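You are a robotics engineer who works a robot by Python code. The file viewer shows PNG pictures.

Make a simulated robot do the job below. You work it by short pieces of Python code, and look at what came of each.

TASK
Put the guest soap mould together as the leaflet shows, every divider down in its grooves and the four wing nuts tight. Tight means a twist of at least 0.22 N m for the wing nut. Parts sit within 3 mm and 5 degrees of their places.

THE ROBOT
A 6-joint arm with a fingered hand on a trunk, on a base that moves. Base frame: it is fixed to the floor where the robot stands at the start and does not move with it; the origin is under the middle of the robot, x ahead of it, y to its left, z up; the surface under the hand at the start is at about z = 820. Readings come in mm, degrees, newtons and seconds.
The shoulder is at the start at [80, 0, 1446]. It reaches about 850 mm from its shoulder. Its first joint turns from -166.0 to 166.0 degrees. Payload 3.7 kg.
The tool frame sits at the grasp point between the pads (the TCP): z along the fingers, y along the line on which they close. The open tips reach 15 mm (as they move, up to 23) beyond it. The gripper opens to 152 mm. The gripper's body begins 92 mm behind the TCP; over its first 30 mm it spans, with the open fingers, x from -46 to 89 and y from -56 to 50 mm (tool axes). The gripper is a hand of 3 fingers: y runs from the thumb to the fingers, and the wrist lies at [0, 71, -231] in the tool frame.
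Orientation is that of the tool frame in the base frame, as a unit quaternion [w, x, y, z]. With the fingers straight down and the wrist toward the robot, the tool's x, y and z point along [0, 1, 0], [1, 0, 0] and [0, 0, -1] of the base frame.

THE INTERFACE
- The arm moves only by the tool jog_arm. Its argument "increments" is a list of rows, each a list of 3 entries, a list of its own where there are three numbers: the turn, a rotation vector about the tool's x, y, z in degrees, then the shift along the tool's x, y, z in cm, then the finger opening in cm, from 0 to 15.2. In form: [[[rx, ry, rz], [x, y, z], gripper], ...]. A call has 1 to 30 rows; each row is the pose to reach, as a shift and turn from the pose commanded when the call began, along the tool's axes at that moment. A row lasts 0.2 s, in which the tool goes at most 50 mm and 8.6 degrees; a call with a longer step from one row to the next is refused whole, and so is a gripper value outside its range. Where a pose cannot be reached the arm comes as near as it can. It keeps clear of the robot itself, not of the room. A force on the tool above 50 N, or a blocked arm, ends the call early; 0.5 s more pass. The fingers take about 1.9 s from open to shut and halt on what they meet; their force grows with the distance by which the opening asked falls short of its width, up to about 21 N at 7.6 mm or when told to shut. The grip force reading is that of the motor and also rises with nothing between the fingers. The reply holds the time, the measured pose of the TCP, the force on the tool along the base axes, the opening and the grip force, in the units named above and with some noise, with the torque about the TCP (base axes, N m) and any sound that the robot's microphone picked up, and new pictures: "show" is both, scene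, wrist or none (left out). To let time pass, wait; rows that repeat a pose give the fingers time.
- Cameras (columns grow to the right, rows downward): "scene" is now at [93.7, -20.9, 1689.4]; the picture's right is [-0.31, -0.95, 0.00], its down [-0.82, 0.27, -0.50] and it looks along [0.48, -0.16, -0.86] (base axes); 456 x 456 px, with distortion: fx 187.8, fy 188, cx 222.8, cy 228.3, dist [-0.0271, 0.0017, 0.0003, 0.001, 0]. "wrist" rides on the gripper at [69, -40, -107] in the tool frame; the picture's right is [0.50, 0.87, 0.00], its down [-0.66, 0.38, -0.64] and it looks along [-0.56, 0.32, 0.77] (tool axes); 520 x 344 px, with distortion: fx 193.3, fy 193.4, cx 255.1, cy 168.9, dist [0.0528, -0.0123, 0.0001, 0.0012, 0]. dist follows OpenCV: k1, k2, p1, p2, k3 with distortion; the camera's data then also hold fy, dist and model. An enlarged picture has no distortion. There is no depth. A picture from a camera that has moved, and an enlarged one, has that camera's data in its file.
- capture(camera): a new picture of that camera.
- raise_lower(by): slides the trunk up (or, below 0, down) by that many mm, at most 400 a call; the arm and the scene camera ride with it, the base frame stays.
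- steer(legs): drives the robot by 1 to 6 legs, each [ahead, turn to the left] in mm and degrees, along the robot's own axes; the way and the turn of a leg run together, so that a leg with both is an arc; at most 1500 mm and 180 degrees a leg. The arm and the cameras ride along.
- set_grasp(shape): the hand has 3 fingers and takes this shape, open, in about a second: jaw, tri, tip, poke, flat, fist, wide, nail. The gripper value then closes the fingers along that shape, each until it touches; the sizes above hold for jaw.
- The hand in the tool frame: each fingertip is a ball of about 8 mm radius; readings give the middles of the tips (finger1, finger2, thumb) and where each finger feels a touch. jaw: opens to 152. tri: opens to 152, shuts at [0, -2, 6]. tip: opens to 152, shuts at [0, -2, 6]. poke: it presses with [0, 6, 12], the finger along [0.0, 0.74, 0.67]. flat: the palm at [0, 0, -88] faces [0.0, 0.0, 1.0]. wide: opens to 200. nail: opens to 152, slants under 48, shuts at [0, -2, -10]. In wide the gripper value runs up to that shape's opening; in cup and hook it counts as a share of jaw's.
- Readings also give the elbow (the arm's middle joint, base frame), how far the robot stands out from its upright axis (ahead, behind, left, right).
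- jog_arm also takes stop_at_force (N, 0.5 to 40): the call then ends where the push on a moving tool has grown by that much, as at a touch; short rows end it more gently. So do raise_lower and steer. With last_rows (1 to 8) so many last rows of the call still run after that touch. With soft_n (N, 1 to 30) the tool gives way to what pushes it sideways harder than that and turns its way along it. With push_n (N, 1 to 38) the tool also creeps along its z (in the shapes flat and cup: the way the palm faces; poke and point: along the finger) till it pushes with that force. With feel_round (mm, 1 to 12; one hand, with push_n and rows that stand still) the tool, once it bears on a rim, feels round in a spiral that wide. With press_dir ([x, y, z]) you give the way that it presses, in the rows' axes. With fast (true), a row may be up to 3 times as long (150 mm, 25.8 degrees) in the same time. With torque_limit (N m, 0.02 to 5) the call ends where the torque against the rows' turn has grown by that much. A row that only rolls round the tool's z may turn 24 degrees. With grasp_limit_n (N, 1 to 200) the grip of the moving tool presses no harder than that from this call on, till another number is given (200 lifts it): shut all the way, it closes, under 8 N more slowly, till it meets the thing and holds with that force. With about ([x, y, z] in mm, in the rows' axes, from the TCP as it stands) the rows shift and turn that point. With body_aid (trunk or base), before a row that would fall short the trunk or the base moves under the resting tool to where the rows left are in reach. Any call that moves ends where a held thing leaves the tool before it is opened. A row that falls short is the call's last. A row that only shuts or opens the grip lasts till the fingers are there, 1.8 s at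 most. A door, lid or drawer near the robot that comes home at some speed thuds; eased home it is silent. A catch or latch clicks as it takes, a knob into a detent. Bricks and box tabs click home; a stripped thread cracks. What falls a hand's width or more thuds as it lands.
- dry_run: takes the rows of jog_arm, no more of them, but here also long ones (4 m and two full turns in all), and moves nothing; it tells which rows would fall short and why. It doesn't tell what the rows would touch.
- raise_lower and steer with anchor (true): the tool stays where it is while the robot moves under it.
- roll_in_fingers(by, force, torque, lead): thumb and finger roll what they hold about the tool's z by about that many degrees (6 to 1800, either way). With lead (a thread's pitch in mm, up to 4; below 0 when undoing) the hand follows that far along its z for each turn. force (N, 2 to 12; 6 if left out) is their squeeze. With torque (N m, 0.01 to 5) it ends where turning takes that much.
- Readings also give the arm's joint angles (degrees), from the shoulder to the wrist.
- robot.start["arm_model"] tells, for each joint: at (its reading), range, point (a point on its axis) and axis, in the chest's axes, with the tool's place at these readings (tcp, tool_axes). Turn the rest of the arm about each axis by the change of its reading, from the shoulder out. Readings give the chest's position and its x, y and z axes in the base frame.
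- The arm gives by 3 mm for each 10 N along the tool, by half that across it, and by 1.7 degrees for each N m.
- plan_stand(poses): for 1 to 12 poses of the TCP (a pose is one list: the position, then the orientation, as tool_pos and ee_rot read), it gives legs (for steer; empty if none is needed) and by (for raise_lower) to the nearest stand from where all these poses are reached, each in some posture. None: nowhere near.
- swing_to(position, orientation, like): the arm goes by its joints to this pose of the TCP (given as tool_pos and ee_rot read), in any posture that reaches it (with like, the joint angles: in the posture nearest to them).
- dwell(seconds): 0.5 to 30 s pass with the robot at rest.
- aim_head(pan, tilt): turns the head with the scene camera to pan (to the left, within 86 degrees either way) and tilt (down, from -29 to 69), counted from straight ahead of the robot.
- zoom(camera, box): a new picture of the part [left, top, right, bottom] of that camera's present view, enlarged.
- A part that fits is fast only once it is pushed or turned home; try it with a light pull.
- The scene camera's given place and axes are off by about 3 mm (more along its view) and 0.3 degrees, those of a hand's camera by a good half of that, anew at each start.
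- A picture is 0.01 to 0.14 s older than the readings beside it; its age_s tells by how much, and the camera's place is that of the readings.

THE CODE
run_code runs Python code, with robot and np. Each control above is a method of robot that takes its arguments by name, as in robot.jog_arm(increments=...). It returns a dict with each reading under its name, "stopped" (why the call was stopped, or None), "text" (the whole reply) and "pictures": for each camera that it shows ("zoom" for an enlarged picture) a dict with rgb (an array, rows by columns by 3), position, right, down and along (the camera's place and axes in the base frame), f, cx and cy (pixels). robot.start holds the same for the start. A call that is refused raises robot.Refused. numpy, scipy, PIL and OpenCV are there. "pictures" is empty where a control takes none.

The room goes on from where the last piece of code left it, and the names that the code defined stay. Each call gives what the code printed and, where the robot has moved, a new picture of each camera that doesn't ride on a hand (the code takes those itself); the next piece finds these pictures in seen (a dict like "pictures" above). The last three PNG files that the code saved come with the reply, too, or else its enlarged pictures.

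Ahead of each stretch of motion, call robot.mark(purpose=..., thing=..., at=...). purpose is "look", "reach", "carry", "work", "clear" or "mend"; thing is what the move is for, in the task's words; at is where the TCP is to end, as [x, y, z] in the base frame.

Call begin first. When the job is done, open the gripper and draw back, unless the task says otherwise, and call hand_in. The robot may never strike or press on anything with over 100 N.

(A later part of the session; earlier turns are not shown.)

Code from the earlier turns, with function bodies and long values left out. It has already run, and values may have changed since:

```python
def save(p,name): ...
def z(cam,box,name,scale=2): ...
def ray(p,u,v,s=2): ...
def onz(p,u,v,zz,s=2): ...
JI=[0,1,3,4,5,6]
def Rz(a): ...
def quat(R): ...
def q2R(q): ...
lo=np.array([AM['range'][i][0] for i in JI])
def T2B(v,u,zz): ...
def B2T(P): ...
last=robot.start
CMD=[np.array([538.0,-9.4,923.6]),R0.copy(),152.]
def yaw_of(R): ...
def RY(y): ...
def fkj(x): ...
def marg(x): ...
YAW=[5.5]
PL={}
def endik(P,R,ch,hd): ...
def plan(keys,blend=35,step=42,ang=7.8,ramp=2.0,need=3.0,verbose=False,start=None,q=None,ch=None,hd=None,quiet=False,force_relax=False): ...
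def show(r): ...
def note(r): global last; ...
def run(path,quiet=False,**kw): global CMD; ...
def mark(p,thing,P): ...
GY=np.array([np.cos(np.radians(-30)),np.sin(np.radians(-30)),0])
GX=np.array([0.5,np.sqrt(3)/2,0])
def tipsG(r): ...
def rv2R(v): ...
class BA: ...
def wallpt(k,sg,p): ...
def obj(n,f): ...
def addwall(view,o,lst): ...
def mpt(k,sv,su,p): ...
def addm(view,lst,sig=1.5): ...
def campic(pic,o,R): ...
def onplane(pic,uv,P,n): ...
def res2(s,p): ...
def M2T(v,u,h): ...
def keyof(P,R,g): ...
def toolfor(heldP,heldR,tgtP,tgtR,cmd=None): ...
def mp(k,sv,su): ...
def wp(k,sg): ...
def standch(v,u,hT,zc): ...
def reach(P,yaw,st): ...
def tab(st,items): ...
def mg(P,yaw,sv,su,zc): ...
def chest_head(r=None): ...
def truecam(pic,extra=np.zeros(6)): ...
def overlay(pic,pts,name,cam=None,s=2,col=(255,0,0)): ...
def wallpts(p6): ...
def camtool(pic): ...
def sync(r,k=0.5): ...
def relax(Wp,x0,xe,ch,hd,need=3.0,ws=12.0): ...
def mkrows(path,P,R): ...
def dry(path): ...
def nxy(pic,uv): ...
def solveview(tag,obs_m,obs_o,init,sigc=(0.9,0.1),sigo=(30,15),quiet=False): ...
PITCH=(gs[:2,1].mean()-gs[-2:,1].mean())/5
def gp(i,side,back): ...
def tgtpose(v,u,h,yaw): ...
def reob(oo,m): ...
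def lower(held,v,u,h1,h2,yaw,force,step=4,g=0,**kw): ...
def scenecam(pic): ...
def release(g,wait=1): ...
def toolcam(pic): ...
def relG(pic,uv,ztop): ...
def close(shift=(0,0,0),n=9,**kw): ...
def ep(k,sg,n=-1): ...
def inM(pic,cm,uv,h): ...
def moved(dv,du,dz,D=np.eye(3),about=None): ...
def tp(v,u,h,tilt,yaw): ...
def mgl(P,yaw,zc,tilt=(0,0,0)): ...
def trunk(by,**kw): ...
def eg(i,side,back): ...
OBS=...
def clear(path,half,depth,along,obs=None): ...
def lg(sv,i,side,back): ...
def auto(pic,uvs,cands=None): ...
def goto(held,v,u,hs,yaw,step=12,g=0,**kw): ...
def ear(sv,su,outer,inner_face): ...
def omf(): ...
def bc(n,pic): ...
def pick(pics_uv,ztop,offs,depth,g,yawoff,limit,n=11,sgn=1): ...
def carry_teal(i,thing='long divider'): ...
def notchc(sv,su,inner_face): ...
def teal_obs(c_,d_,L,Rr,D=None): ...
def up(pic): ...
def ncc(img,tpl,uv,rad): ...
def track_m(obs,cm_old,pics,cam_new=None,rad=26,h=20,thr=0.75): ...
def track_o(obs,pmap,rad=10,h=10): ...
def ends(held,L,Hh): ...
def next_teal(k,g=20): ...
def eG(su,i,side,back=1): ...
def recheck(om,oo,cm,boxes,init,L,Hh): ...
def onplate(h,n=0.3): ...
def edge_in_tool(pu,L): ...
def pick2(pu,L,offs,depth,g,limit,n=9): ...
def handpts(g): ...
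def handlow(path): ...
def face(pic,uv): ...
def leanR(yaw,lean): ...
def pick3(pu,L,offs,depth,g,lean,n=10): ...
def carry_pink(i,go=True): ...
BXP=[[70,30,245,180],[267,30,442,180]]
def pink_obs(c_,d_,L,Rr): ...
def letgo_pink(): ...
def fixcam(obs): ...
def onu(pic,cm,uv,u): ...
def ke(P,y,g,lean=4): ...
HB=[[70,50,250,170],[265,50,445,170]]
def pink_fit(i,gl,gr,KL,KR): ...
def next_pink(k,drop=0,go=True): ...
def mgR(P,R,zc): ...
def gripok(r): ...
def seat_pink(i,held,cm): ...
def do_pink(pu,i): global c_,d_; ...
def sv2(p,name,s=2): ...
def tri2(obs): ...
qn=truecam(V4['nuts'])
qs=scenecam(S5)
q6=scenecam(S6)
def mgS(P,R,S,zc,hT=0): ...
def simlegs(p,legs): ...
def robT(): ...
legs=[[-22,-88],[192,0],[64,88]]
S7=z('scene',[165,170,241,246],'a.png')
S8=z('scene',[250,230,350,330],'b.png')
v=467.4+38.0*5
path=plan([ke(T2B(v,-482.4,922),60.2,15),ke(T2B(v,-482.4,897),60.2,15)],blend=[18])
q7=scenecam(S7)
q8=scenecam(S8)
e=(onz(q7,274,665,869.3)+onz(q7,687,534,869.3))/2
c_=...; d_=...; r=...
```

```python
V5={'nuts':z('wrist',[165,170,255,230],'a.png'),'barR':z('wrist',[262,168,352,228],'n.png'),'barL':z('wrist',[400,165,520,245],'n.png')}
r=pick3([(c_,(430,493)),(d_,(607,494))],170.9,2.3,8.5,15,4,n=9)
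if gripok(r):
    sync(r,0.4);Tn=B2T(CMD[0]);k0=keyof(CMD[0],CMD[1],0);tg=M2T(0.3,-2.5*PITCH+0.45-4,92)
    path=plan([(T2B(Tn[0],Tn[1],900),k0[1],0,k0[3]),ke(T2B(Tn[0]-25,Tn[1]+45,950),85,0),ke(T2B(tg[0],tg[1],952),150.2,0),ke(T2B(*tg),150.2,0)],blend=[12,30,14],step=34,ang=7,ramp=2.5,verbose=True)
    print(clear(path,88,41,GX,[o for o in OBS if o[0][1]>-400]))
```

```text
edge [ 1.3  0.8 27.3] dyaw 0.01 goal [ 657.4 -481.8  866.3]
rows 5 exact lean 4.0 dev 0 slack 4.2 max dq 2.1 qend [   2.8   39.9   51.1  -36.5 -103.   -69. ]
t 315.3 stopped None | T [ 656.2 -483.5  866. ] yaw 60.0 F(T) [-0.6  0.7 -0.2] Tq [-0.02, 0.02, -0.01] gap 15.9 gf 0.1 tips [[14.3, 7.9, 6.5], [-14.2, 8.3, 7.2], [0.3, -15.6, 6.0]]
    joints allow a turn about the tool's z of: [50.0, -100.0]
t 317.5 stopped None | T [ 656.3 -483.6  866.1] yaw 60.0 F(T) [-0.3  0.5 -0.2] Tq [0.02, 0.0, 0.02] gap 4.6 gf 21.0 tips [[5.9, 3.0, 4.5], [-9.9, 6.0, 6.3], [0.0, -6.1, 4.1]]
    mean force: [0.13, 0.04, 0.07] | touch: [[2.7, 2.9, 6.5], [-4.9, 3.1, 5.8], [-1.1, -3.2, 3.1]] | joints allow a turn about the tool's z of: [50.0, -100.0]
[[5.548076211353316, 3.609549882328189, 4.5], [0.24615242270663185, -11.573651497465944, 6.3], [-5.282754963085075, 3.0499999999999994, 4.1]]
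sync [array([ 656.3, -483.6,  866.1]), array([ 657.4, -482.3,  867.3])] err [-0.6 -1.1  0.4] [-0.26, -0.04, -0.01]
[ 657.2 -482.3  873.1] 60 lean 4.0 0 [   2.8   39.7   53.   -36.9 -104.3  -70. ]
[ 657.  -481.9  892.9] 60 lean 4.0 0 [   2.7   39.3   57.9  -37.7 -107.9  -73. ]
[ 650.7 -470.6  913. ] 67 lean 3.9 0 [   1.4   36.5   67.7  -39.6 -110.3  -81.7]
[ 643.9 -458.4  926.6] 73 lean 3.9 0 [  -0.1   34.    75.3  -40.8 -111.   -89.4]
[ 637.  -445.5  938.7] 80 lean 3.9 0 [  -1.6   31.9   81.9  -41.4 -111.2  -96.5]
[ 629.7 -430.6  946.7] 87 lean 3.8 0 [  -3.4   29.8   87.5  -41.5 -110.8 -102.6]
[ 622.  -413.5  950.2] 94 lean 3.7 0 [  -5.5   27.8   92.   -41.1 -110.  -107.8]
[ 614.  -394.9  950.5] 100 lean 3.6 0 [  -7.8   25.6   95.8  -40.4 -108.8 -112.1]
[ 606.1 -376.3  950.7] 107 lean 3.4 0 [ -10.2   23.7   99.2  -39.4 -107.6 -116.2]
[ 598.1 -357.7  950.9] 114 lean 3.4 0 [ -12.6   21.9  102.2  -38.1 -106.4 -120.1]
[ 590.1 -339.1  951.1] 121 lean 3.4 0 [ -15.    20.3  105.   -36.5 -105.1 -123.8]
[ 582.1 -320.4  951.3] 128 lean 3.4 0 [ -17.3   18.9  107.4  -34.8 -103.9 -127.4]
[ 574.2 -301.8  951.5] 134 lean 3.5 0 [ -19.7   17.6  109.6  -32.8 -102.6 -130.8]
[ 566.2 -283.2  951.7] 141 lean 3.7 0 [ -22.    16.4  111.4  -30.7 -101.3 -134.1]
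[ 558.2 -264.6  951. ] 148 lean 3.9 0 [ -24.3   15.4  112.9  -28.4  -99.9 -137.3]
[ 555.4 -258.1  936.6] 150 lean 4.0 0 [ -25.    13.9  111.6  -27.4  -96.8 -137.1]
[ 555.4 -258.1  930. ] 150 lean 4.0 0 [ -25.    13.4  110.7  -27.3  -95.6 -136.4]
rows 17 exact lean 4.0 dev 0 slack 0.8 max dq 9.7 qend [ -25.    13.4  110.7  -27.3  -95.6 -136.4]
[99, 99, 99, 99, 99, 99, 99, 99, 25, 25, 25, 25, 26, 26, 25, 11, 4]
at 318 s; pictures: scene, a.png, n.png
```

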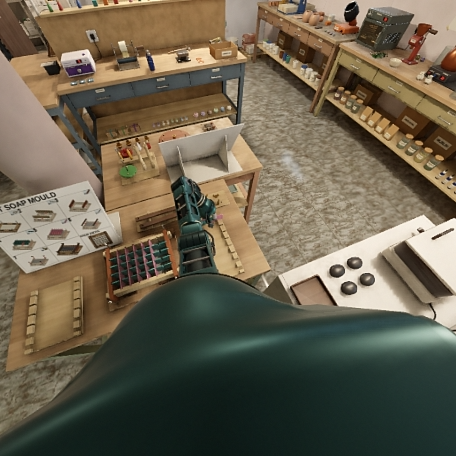

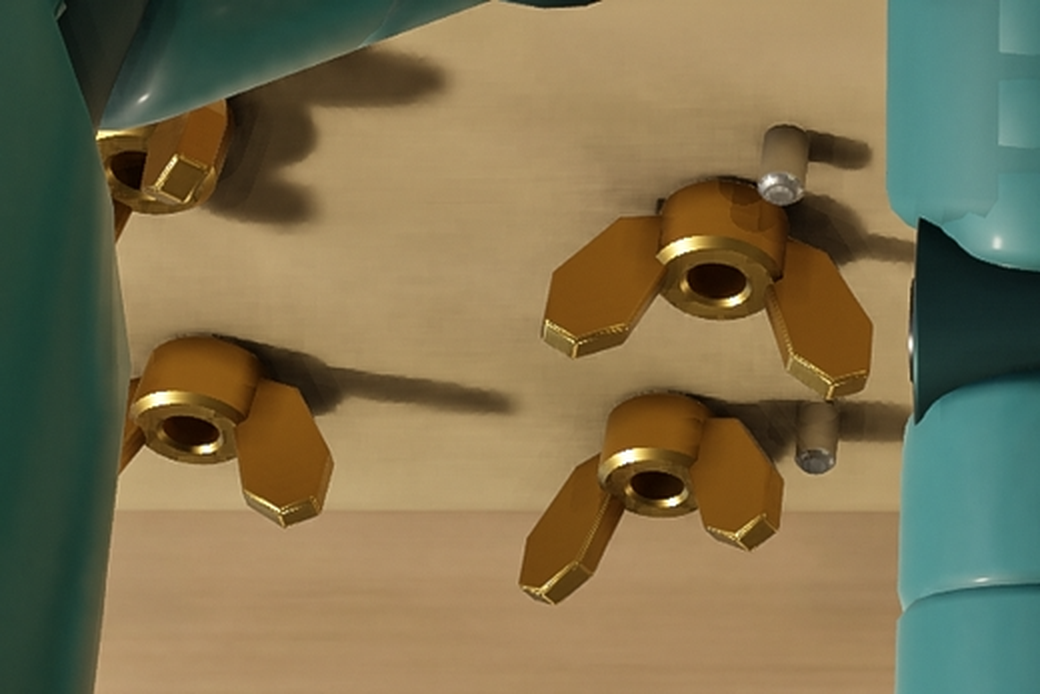

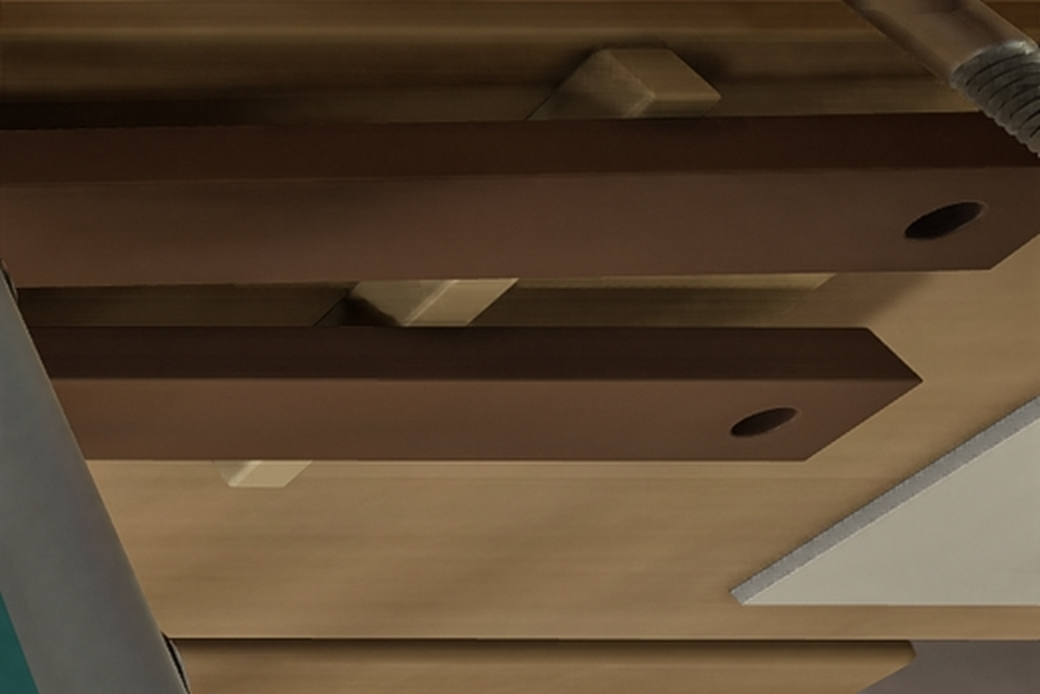

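```python
mark('carry','cross divider',T2B(tg[0],tg[1],894))
if dry(path):
    r=run(path,show='wrist');sync(r);print(tipsG(r).round(1).tolist())
    c_=z('wrist',BXP[0],'b.png');d_=z('wrist',BXP[1],'c.png')
```

```text
t 321.3 stopped None | T [ 554.2 -259.3  931.4] yaw 150.1 F(T) [ 0.2 -0.3 -0.5] Tq [0.02, 0.02, 0.01] gap 5.0 gf 20.8 tips [[5.9, 3.0, 4.5], [-9.9, 6.0, 6.3], [0.0, -6.1, 4.1]]
    touch: [-, [-4.4, 3.3, 6.0], [-1.1, -3.3, 3.5]] | joints allow a turn about the tool's z of: [30.0, -30.0]
sync [array([ 554.2, -259.3,  931.4]), array([ 554.8, -258.8,  931.4])] err [-0.9 -1.   1.4] [0.44, 0.06, -0.1]
[[5.5, 3.6, 4.5], [0.2, -11.6, 6.3], [-5.3, 3.0, 4.1]]
at 321 s; pictures: scene, b.png, c.png
```

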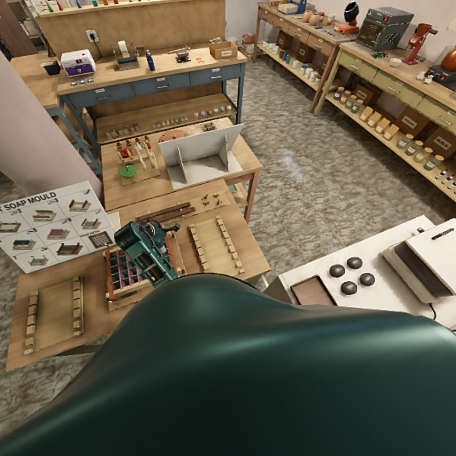

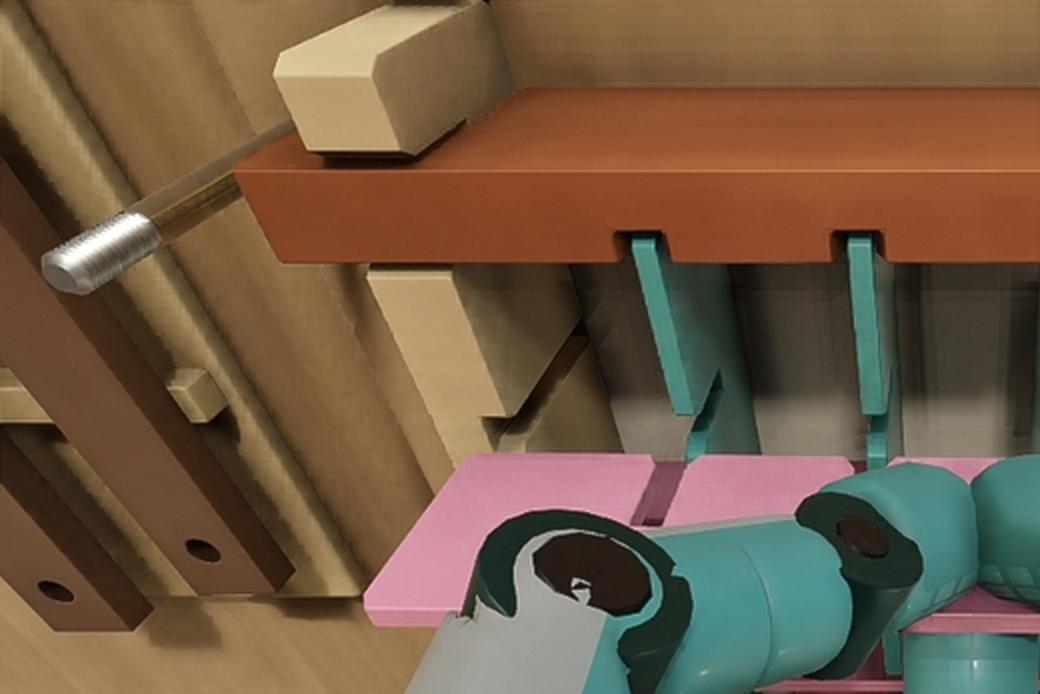

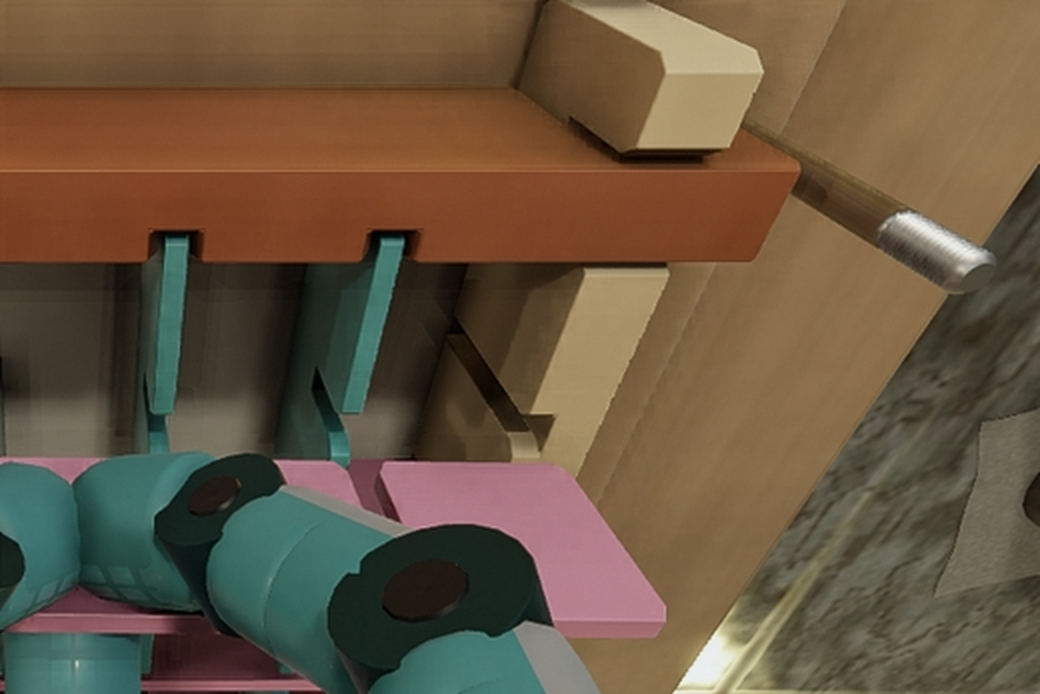

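```python
om=[(c_,lg(1,-2.5,-1,1),(479,417)),(d_,lg(-1,-2.5,-1,1),(555,414)),(c_,mp('st',1,-1),(60,275)),(d_,mp('st',-1,-1),(980,274)),
    (c_,eG(-1,1.5,1),(612,232)),(c_,eG(-1,.5,-1),(878,230)),(d_,eG(-1,-.5,1),(150,229)),(d_,eG(-1,-1.5,-1),(423,229))]
oo=pink_obs(c_,d_,{'t':(366,610),'tn':(374,626),'e2':(364,597),'e1':(461,462),'b':(480,454),'mo':(649,455),'mi':(699,456)},
   {'t':(664,621),'tn':(656,637),'e2':(666,608),'e1':(571,471),'b':(555,464),'mo':(385,462),'mi':(336,461)})
held,cm=solveview('p6',om,oo,[0,-85,93,0,0,-90],sigc=(1.2,0.12));ends(held,87.2,41.3)
P6=(c_,d_,cm)
print(inM(c_,cm,(60,275),67.5),inM(d_,cm,(980,274),67.5),'end wall top',inM(c_,cm,(232,170),46.4),inM(c_,cm,(279,262),46.4),inM(d_,cm,(801,171),46.4),inM(d_,cm,(753,261),46.4),'ears',inM(c_,cm,(307,150),46.4),inM(c_,cm,(273,77),46.4),inM(d_,cm,(731,148),46.4))
```

```text
p6 cam [-0.36, -0.43, -0.73, -0.09, -0.05, 0.03] 
  obj in mould [0.34, -85.95, 97.25] tilt [1.15, 0.23, -0.59] sd [0.4, 0.19, 0.21, 0.27, 0.28, 0.22] rms 1.27 bad [(5, [5.0, 0.2])]
bottom ends [array([ 87.4, -86. ,  55.6]), array([-87. , -84.2,  56.3])]
[ 124.9 -124.2   67.5] [-125.1 -124.    67.5] end wall top [ 109.4 -131.1   46.4] [ 109.7 -117.4   46.4] [-108.9 -130.6   46.4] [-108.8 -117.3   46.4] ears [  96.9 -133.8   46.4] [  96.8 -143.1   46.4] [ -96.9 -133.8   46.4]
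at 321 s; pictures: none, as the robot has not moved
```

```python
r=seat_pink(-2.5,held,cm)
save(r['pictures']['wrist'],'a.png');c_=z('wrist',[60,50,255,200],'b.png');d_=z('wrist',[257,50,452,200],'c.png')
```

```text
depth 9.5
rows 11 exact lean 3.9 dev 0 slack 16.6 max dq 0.8 qend [ -25.8   10.9  105.1  -28.1  -88.4 -133.1]
t 323.8 stopped None | T [ 554.7 -258.4  892.4] yaw 151.0 F(T) [ 0.5 -0.3  0.5] Tq [0.03, -0.01, -0.02] gap 5.0 gf 20.6 tips [[5.9, 3.0, 4.5], [-9.9, 6.0, 6.3], [0.1, -6.1, 4.8]]
    touch: [-, [-4.9, 3.2, 6.0], [-1.0, -3.0, 3.3]] | joints allow a turn about the tool's z of: [50.0, -30.0]
asked to sink 38.9, sank 39.0
t 325.0 stopped None | T [ 553.2 -258.3  907.2] yaw 151.0 F(T) [-0.6 -0.6  0.1] Tq [-0.02, 0.04, -0.01] gap 16.7 gf 0.0 tips [[15.0, 9.3, 5.9], [-13.3, 8.1, 6.7], [-0.1, -15.8, 6.1]]
    joints allow a turn about the tool's z of: [40.0, -30.0]
at 325 s; pictures: scene, a.png, b.png, c.png
```

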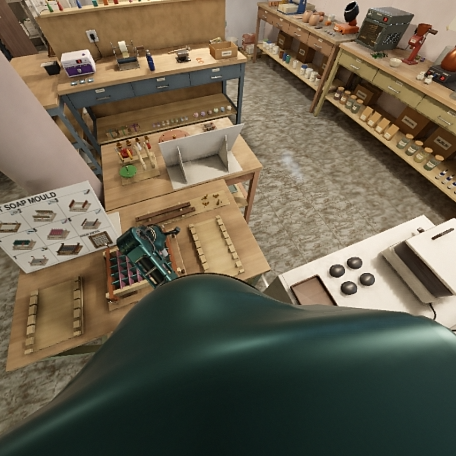

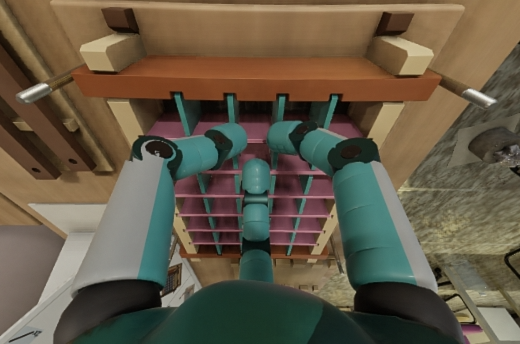

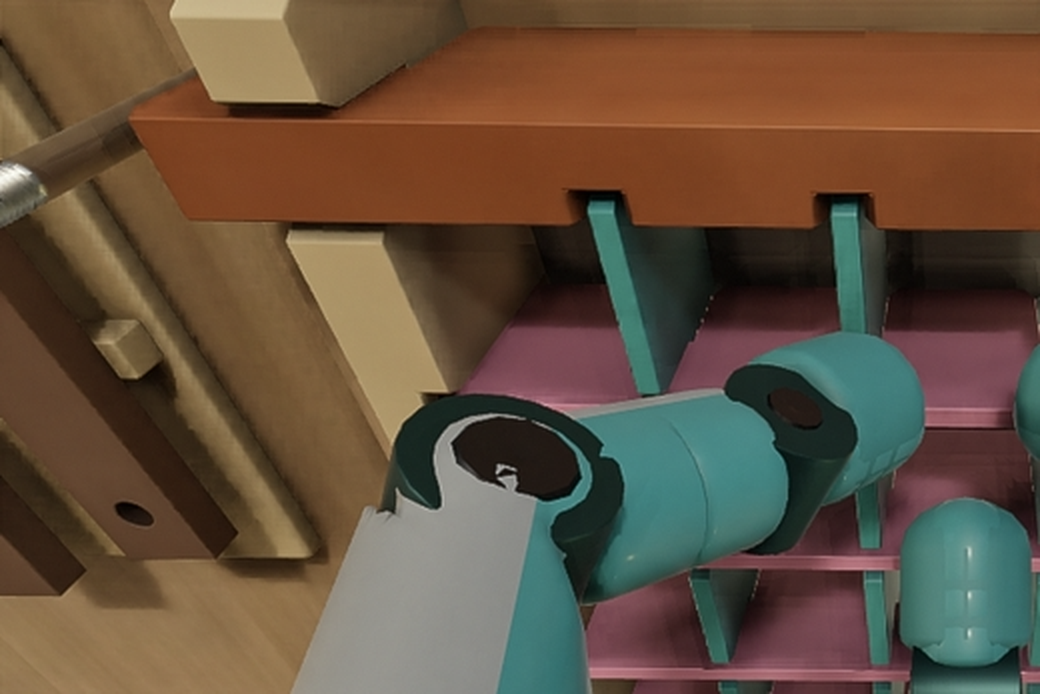

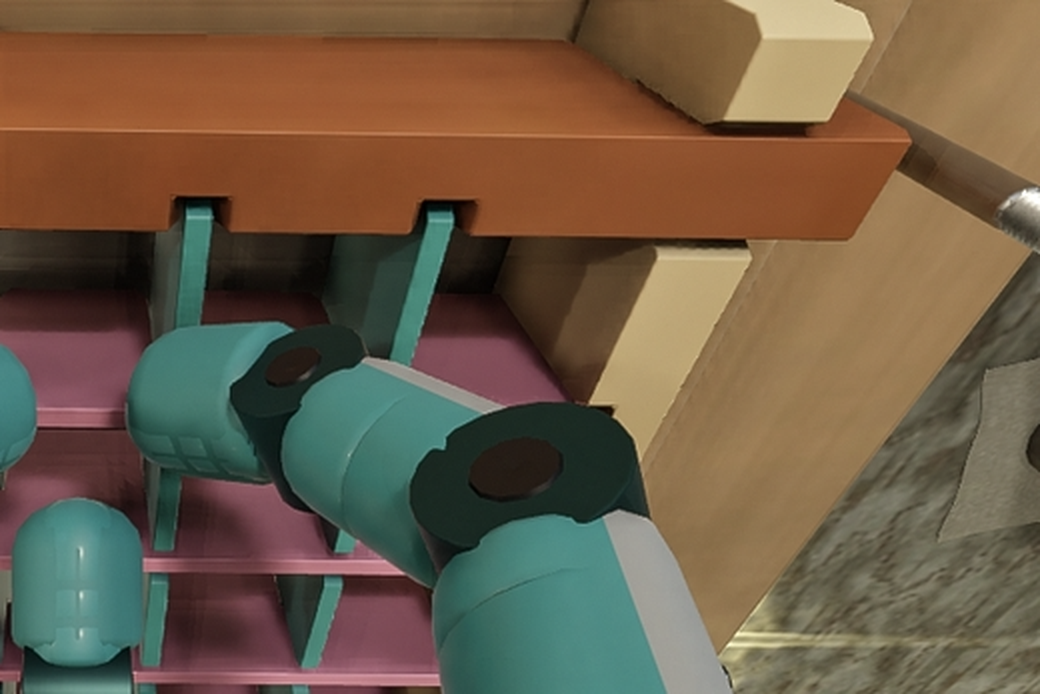

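```python
qL5=truecam(V5['barL']);print(onz(qL5,945,220,848),onz(qL5,763,422,848))
Tn=B2T(CMD[0]);y=keyof(*CMD)[1]
for mids in ([(620,-300,950,70),(672,-335,955,0),(700,-345,965,-60)],[(630,-300,950,70),(680,-345,955,0),(715,-350,965,-60)]):
    ks=[ke(T2B(Tn[0]+8,Tn[1]-4,935),y-8,18)]+[(T2B(*m[:3]),m[3],26) for m in mids]+[(T2B(759,-321.3,975),-118.3,38)]
    path=plan(ks,blend=[14,30,30,30]);print(handlow(path))
for p,R,g in path[::2]: print(B2T(p),round(yaw_of(R)),end='; ')
```

```text
[ 749.4 -197.6  848. ] [ 796.5 -183.8  848. ]
rows 40 relaxed lean 5.6 dev 60 slack 0.0 max dq 11.3 qend [ -1.5  52.3  49.2  35.3 -82.3 118.3]
[896, 909, 918, 922, 923, 924, 925, 926, 926, 926, 926, 927, 928, 929, 931, 932, 933, 934, 933, 933, 934, 934, 936, 938, 940, 942, 944, 946, 947, 948, 949, 950, 952, 953, 954, 955, 957, 958, 959, 960]
rows 40 relaxed lean 5.2 dev 54 slack 0.0 max dq 10.9 qend [ -1.5  52.3  49.2  35.3 -82.3 118.3]
[896, 909, 918, 922, 923, 924, 925, 926, 926, 926, 927, 928, 929, 930, 932, 933, 934, 934, 934, 934, 934, 935, 937, 938, 940, 943, 945, 946, 947, 949, 950, 951, 952, 953, 954, 955, 957, 958, 959, 960]
[ 557.1 -257.9  912.2] 149; [ 570.9 -264.2  934. ] 139; [ 582.  -273.9  939.5] 125; [ 606.  -280.1  941.4] 111; [ 643.1 -285.1  942.3] 99; [ 672.6 -291.8  943.5] 87; [ 681.5 -301.5  945.9] 73; [ 678.4 -312.2  948.7] 57; [ 680.4 -321.4  950. ] 42; [ 691.2 -329.   950.7] 26; [ 697.9 -335.7  951.5] 10; [ 699.5 -340.9  953.9] -6; [ 696.8 -344.6  957. ] -21; [ 697.7 -346.6  960.4] -35; [ 705.8 -346.9  963. ] -48; [ 716.9 -344.8  965.3] -62; [ 728.2 -340.3  967.7] -77; [ 739.1 -333.8  970.1] -92; [ 749.3 -327.1  972.6] -106; [ 757.2 -322.4  974.7] -116;
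at 325 s; pictures: none, as the robot has not moved
```

```python
mark('reach','bar',T2B(759,-321.3,849))
if dry(path):
    r=run(path)
    if not r['stopped']:
        r=trunk(-99);r['pictures']=robot.capture(camera='wrist')['pictures'];sync(r,0.7)
        save(r['pictures']['wrist'],'a.png');c_=z('wrist',[50,80,200,180],'b.png');d_=z('wrist',[315,80,465,180],'c.png')
```

```text
t 332.2 stopped None | T [ 724.9 -340.9  966.7] yaw -73.2 F(T) [ 0.2  0.2 -0.4] Tq [-0.0, 0.02, 0.0] gap 29.5 gf 0.0 tips [[19.1, 10.7, 6.2], [-20.5, 10.9, 5.6], [0.2, -23.0, 6.0]]
    out of reach, approached as far as the arm can: row 3 (row 3: joint 3 at its end (1 is at the shoulder); short by 2.0 mm and 4.0 degrees) | joints allow a turn about the tool's z of: [0.0, 0.0]
t 334.1 stopped None | T [ 726.8 -339.4  868.7] yaw -73.2 F(T) [-0.3  0.7 -0.6] Tq [-0.01, -0.01, 0.0] gap 29.5 gf 0.1 tips [[19.1, 10.7, 6.2], [-20.5, 10.9, 5.6], [0.2, -23.0, 6.0]]
chest 1367.6 -> 1271.5
sync [array([ 726.8, -339.4,  868.7]), array([ 726.6, -339. ,  868. ])] err [-32.3 -17.9  -7.7] [-0.07, 0.42, 45.16]
at 334 s; pictures: scene, a.png, b.png, c.png
```

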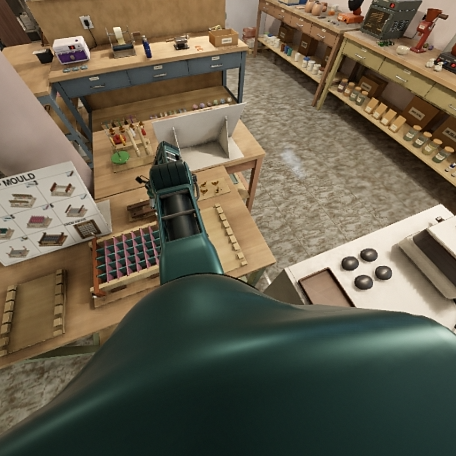

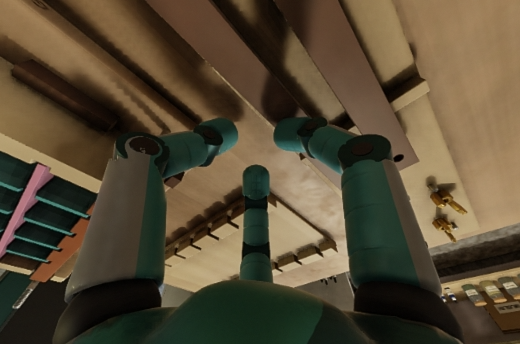

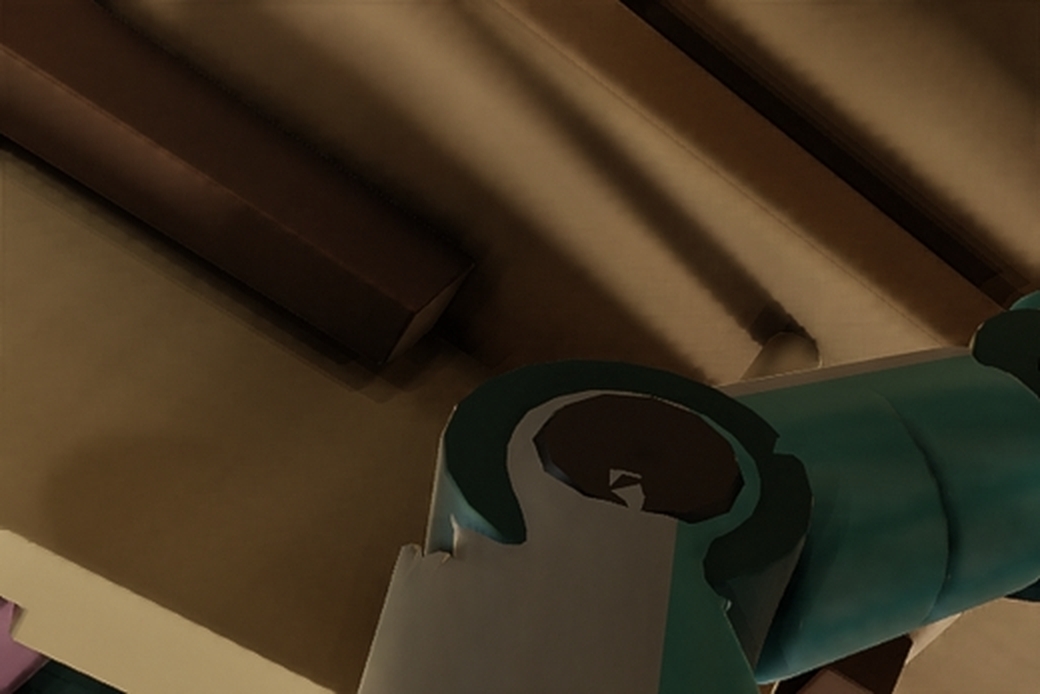

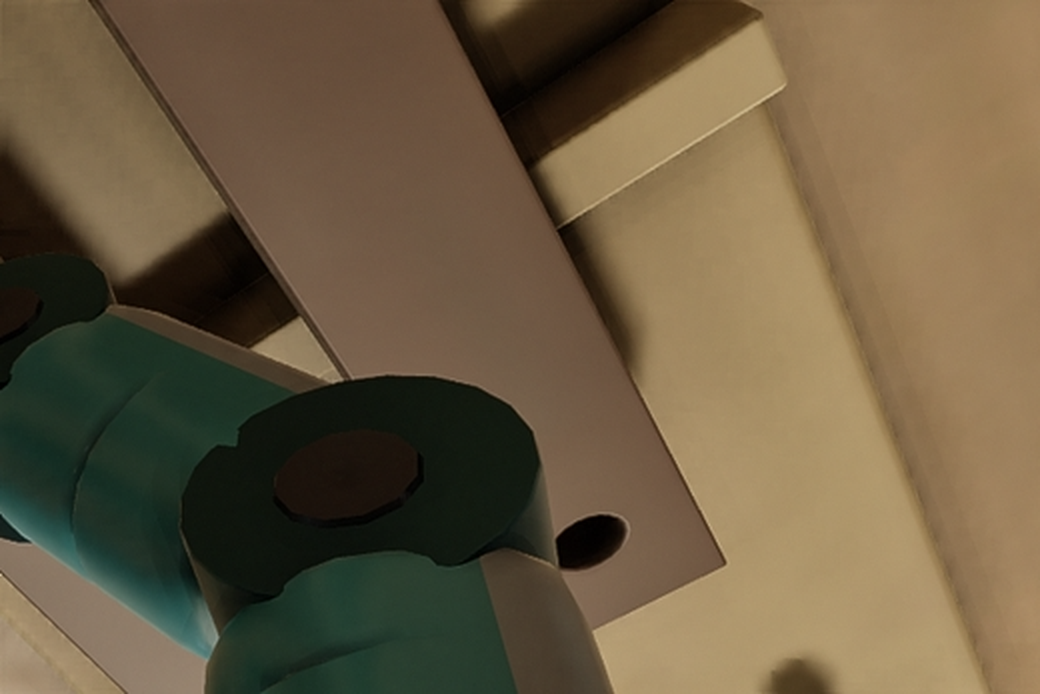

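```python
def run(path,quiet=False,**kw):
    assert PL.get('slack',0)>-3,'plan not feasible'
    for i in range(0,len(path),30):
        seg=path[i:i+30]
        r=note(robot.jog_arm(increments=mkrows(seg,CMD[0],CMD[1]),**kw))
        if 'out of reach' in r['text'] and not r['stopped']: r['stopped']='fell short'
        if r['stopped'] or kw.get('push_n') or kw.get('soft_n'):
            CMD[:]=[np.array(r['tool_pos'],float),q2R(r['ee_rot']),seg[-1][2]]
        else: CMD[:]=[seg[-1][0].copy(),seg[-1][1].copy(),seg[-1][2]]
        y=yaw_of(CMD[1]);ref=YAW[0]
        for p_,R_,g_ in seg: ref+=(yaw_of(R_)-ref+180)%360-180
        YAW[0]=ref+((y-ref+180)%360-180)
        if r['stopped']: break
    if not quiet: show(r)
    return r
lo[2]=13
p_,R_=camtool(r['pictures']['wrist'])
CMD[:]=[0.5*(np.array(r['tool_pos'],float)+p_),q2R(r['ee_rot']),30];YAW[0]=yaw_of(CMD[1]);print(YAW,r['joint angles'])
STUD={(sv,su):M2T(*mp('st',sv,su)) for sv in (1,-1) for su in (1,-1)}
def studgap(path):
    out=[]
    for p,R,g in path:
        m=1e3
        for x,rad in handpts(g):
            w=B2T(p+R@x)
            for s in STUD.values(): m=min(m,np.hypot(np.hypot(*(w-s)[:2]),max(0,w[2]-s[2]))-rad-3)
        out.append(int(m))
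    return out
k0=keyof(*CMD);Tn=B2T(CMD[0])
ys=np.linspace(k0[1],-118.3,9)[1:];f=np.array([0.02,0.1,0.22,0.38,0.56,0.74,0.9,1.0]);fy=np.array([0.07,0.21,0.37,0.53,0.69,0.84,0.95,1.0])
path=[(T2B(*(Tn+(np.array([759,-321.3,876])-Tn)*a)),RY(k0[1]+(-118.3-k0[1])*b),30+8*b) for a,b in zip(f,fy)]
print(studgap([tuple(CMD)]+path),handlow(path),studgap([(T2B(759,-321.3,849),RY(-118.3),38)]),dry(path))
```

```text
[np.float64(-73.24926114540362)] [0.6, 72.2, 0.0, 2.6, 36.7, -91.0, 65.0]
would fall short: row 2, 3, 4, 5, 6, 7, 8 (row 2: joint 3 at its end (1 is at the shoulder); short by 2.0 mm and 6.0 degrees; another posture of the arm reaches the last pose; with body_aid the robot looks for a place from which the rows are in reach)
fingertips at the last pose, as now bent (base frame): [[734.0, -413.0, 869.0], [702.0, -392.0, 869.0], [737.0, -375.0, 869.0]]
[14, 18, 28, 37, 42, 35, 25, 16, 12] [853, 854, 855, 856, 857, 859, 860, 861] [10] False
at 334 s; pictures: scene
```

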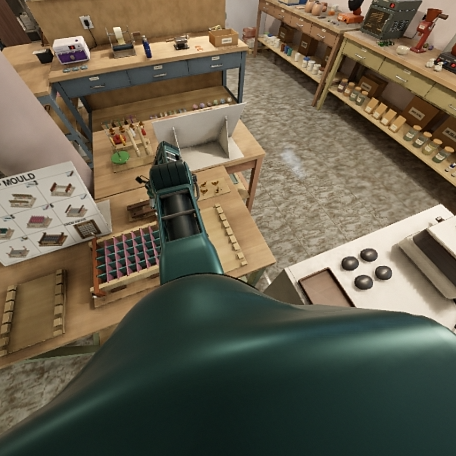

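```python
ch,hd=chest_head();x0=np.array(last['joint angles'])[JI]
for q3 in (0,2,5,8,11,14,17,20,25,30):
    x=x0.copy();x[2]=q3;p,R,_=fkj(x);print(q3,round(np.linalg.norm(p+R@[0,70.7,-230.5]-[80,0,0]),2),end='; ')
Pg=T2B(759,-321.3,876);xe,e=endik(Pg,RY(-118.3),ch,hd);print(x0,xe,e)
jp=[]
for t in np.linspace(0,1,11):
    p,R,_=fkj(x0+(xe-x0)*t);jp.append((Rz(hd)@p+ch,Rz(hd)@R,30))
print([B2T(p).round(0).tolist() for p,R,g in jp]);print(studgap(jp),handlow(jp))
```

```text
0 602.9; 2 604.04; 5 605.41; 8 606.36; 11 606.91; 14 607.05; 17 606.78; 20 606.1; 25 604.07; 30 600.9; [  0.6  72.2   2.6  36.7 -91.   65. ] [ -1.7  52.3  48.8  35.3 -81.9 118.2] 0.00023404788542135264
[[727.0, -341.0, 867.0], [734.0, -343.0, 865.0], [740.0, -344.0, 864.0], [746.0, -344.0, 864.0], [750.0, -343.0, 864.0], [754.0, -342.0, 864.0], [756.0, -339.0, 866.0], [758.0, -336.0, 867.0], [759.0, -332.0, 870.0], [759.0, -327.0, 872.0], [759.0, -321.0, 876.0]]
[14, 24, 35, 46, 54, 55, 47, 39, 30, 21, 12] [852, 849, 848, 847, 847, 847, 848, 850, 853, 856, 861]
at 334 s; pictures: none, as the robot has not moved
```

```python
lo[2]=19
mark('mend','bar',T2B(759,-321.3,876))
r=trunk(40)
dzc=r['chest position'][2]-ch[2]
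like=[float(xe[0]),float(xe[1]),0.0]+[float(a) for a in xe[2:]]
Pg=T2B(759,-321.3,876+40)
r=note(robot.swing_to(position=[float(a) for a in Pg],orientation=[float(a) for a in quat(RY(-118.3))],like=like));show(r);print(r['joint angles'],r['chest position'])
CMD[:]=[Pg.copy(),RY(-118.3),30];YAW[0]=-118.3
```

```text
t 335.2 stopped None | T [ 727.9 -340.7  907.7] yaw -73.0 F(T) [ 0.1 -0.2  0.3] Tq [0.02, -0.01, 0.0] gap 29.5 gf 0.1 tips [[19.1, 10.7, 6.2], [-20.5, 10.9, 5.6], [0.2, -23.0, 6.0]]
chest 1271.5 -> 1305.8
t 337.1 stopped None | T [ 759.2 -321.5  915.1] yaw -118.7 F(T) [ 0.4  0.6 -0.7] Tq [0.0, -0.03, -0.01] gap 29.5 gf 0.1 tips [[19.1, 10.7, 6.2], [-20.5, 10.9, 5.6], [0.2, -23.0, 6.0]]
[-1.7, 52.4, 0.0, 49.1, 35.1, -82.1, 118.6] [54.6, -375.1, 1309.7]
at 337 s; pictures: scene
```

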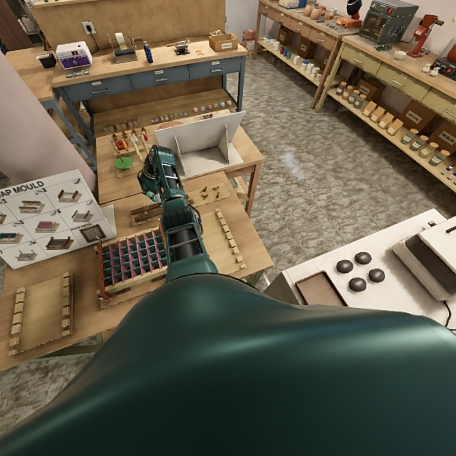

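```python
r['pictures']=robot.capture(camera='wrist')['pictures'];sync(r,0.7)
print(mgR((759,-321.3,849),RY(-118.3),1309),mgR((759,-321.3,849),RY(-118.3),1280))
save(r['pictures']['wrist'],'a.png');c_=z('wrist',[90,50,225,140],'b.png');d_=z('wrist',[290,50,425,140],'c.png')
```

```text
sync [array([ 759.2, -321.5,  915.1]), array([ 760.1, -320.8,  916.4])] err [ 0.6  0.2 -0.2] [-0.0, -0.08, -0.29]
(10, 29) (21, 40)
at 337 s; pictures: a.png, b.png, c.png
```

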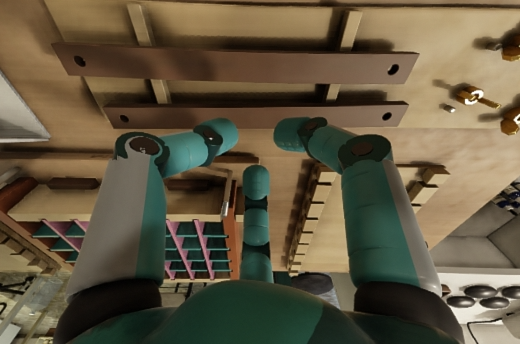

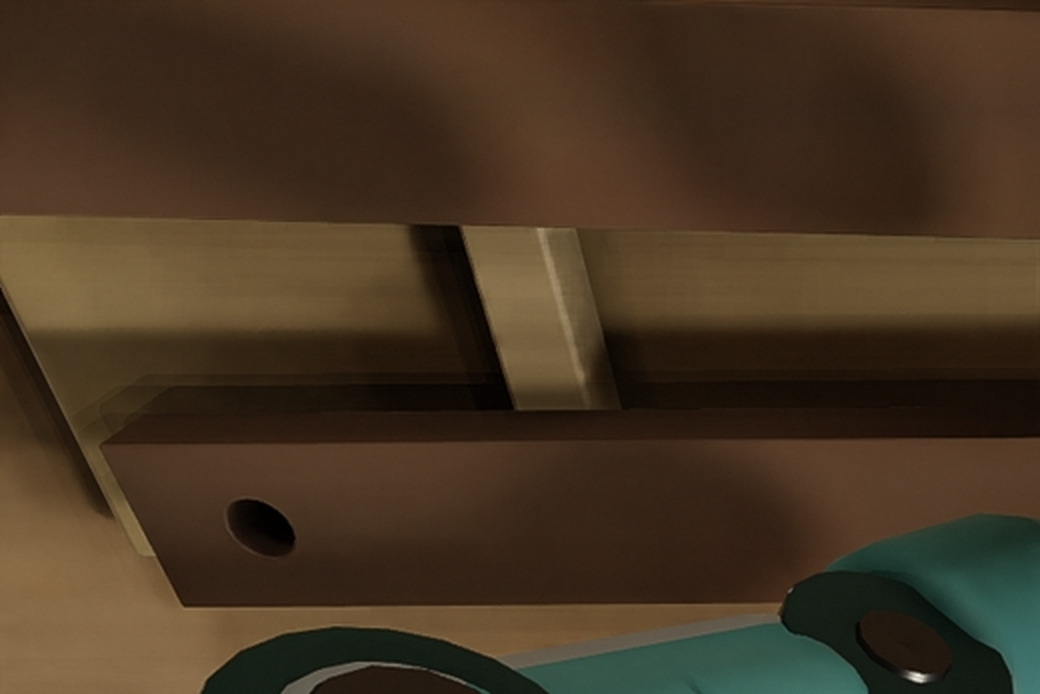

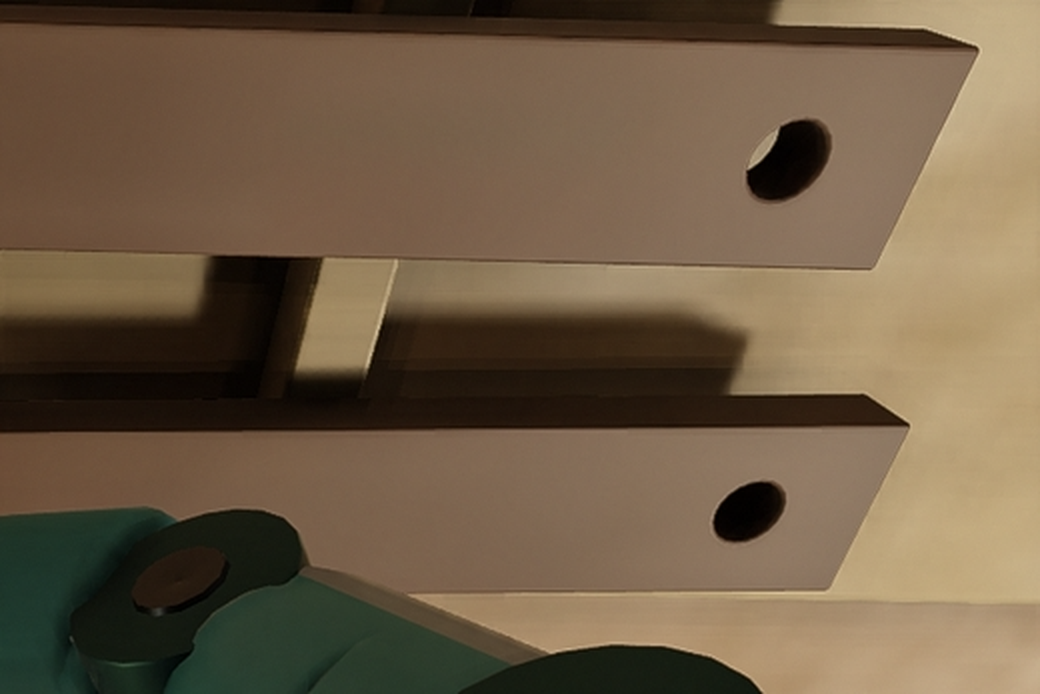

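```python
pu=[(c_,(261,527)),(d_,(749,511))]
m,dy=edge_in_tool(pu,249.3);print(m,dy,'z top',CMD[0][2]-m[2])
def intool_(pic,uv,zt):
    o,d=ray(toolcam(pic),*uv);X=o+d*(zt-o[2])/d[2];return np.array([X@GX,X@GY,X[2]])
for n,pic,uv in (('hL',c_,(261,527)),('hR',d_,(749,511)),('cL far',c_,(101,444)),('cL near',c_,(184,606)),('cR far',d_,(910,425)),('cR near',d_,(830,589)),('far bar near edge',c_,(1000,238)),('far bar near edge',d_,(20,250)),('far bar hole',d_,(789,160))): print(n,intool_(pic,uv,m[2]).round(1))
for zz in (9,9.6,10.2,11): print(zz,intool_(d_,(864,394),m[2]+zz).round(1))
ell=[(749+37*np.cos(t)*np.cos(-.55)-27*np.sin(t)*np.sin(-.55),511+37*np.cos(t)*np.sin(-.55)+27*np.sin(t)*np.cos(-.55)) for t in np.linspace(0,6.28,9)]
print([round(float(np.linalg.norm(intool_(d_,e,m[2])-intool_(d_,(749,511),m[2]))),2) for e in ell])
```

```text
[-0.4 -5.  70.1] 0.5215551950476434 z top 845.7538726662723
hL [-125.1   -6.2   70.1]
hR [124.2  -3.9  70.1]
cL far [-139.7    4.6   70.1]
cL near [-139.7  -17.2   70.1]
cR far [138.7   7.1  70.1]
cR near [139.2 -14.6  70.1]
far bar near edge [-29.1  28.2  70.1]
far bar near edge [30.4 26.9 70.1]
far bar hole [111.3  36.1  70.1]
9 [138.2   7.3  79.1]
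9.6 [138.6   7.1  79.7]
10.2 [139.1   6.9  80.3]
11 [139.7   6.5  81.1]
[3.76, 4.16, 4.35, 4.02, 3.83, 4.15, 4.26, 3.91, 3.76]
at 337 s; pictures: none, as the robot has not moved
```

```python
BD={'hs':124.65,'L':139.3,'W':21.7,'T':10.2}
def bar_goal(pu,offs,depth):
    m,dy=edge_in_tool(pu,2*BD['hs']);E=CMD[0]+CMD[1]@(m[0]*GX+m[1]*GY+[0,0,m[2]])
    y=keyof(CMD[0],CMD[1],0)[1]+dy;goal=E+RY(y)@GY*offs+[0,0,6-depth];print('bar',m,'dyaw %.2f'%dy,'goal',B2T(goal));return goal,y
mark('reach','bar',T2B(759,-321.3,847))
goal,y=bar_goal(pu,5.7,4.8)
path=plan([(goal+[0,0,19],y,38)],step=20,ramp=1.5);print(studgap(path))
if dry(path):
    r=run(path,show='wrist');sync(r,0.5);print(tipsG(r).round(1).tolist())
    c_=z('wrist',[40,80,190,180],'b.png');d_=z('wrist',[325,80,475,180],'c.png');save(r['pictures']['wrist'],'a.png')
```

```text
bar [-0.4 -5.  70.1] dyaw 0.52 goal [ 760.2 -320.7  846.9]
rows 4 exact lean 0.1 dev 0 slack 13.2 max dq 5.6 qend [ -1.7  53.7  35.2  37.  -72.3 110.5]
[32, 20, 11, 10]
t 338.4 stopped None | T [ 759.1 -321.1  865.1] yaw -117.9 F(T) [1.  0.1 0.7] Tq [0.01, 0.0, -0.01] gap 37.4 gf 0.0 tips [[22.7, 14.3, 6.2], [-22.3, 14.6, 7.2], [-0.1, -26.6, 6.5]]
    joints allow a turn about the tool's z of: [50.0, -10.0]
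sync [array([ 759.1, -321.1,  865.1]), array([ 760.5, -322.1,  865.6])] err [-0.4 -0.9 -0.6] [-0.07, -0.03, 0.11]
[[23.7, 12.5, 6.2], [1.5, -26.6, 7.2], [-23.1, 13.2, 6.5]]
at 338 s; pictures: scene, b.png, c.png, a.png
```

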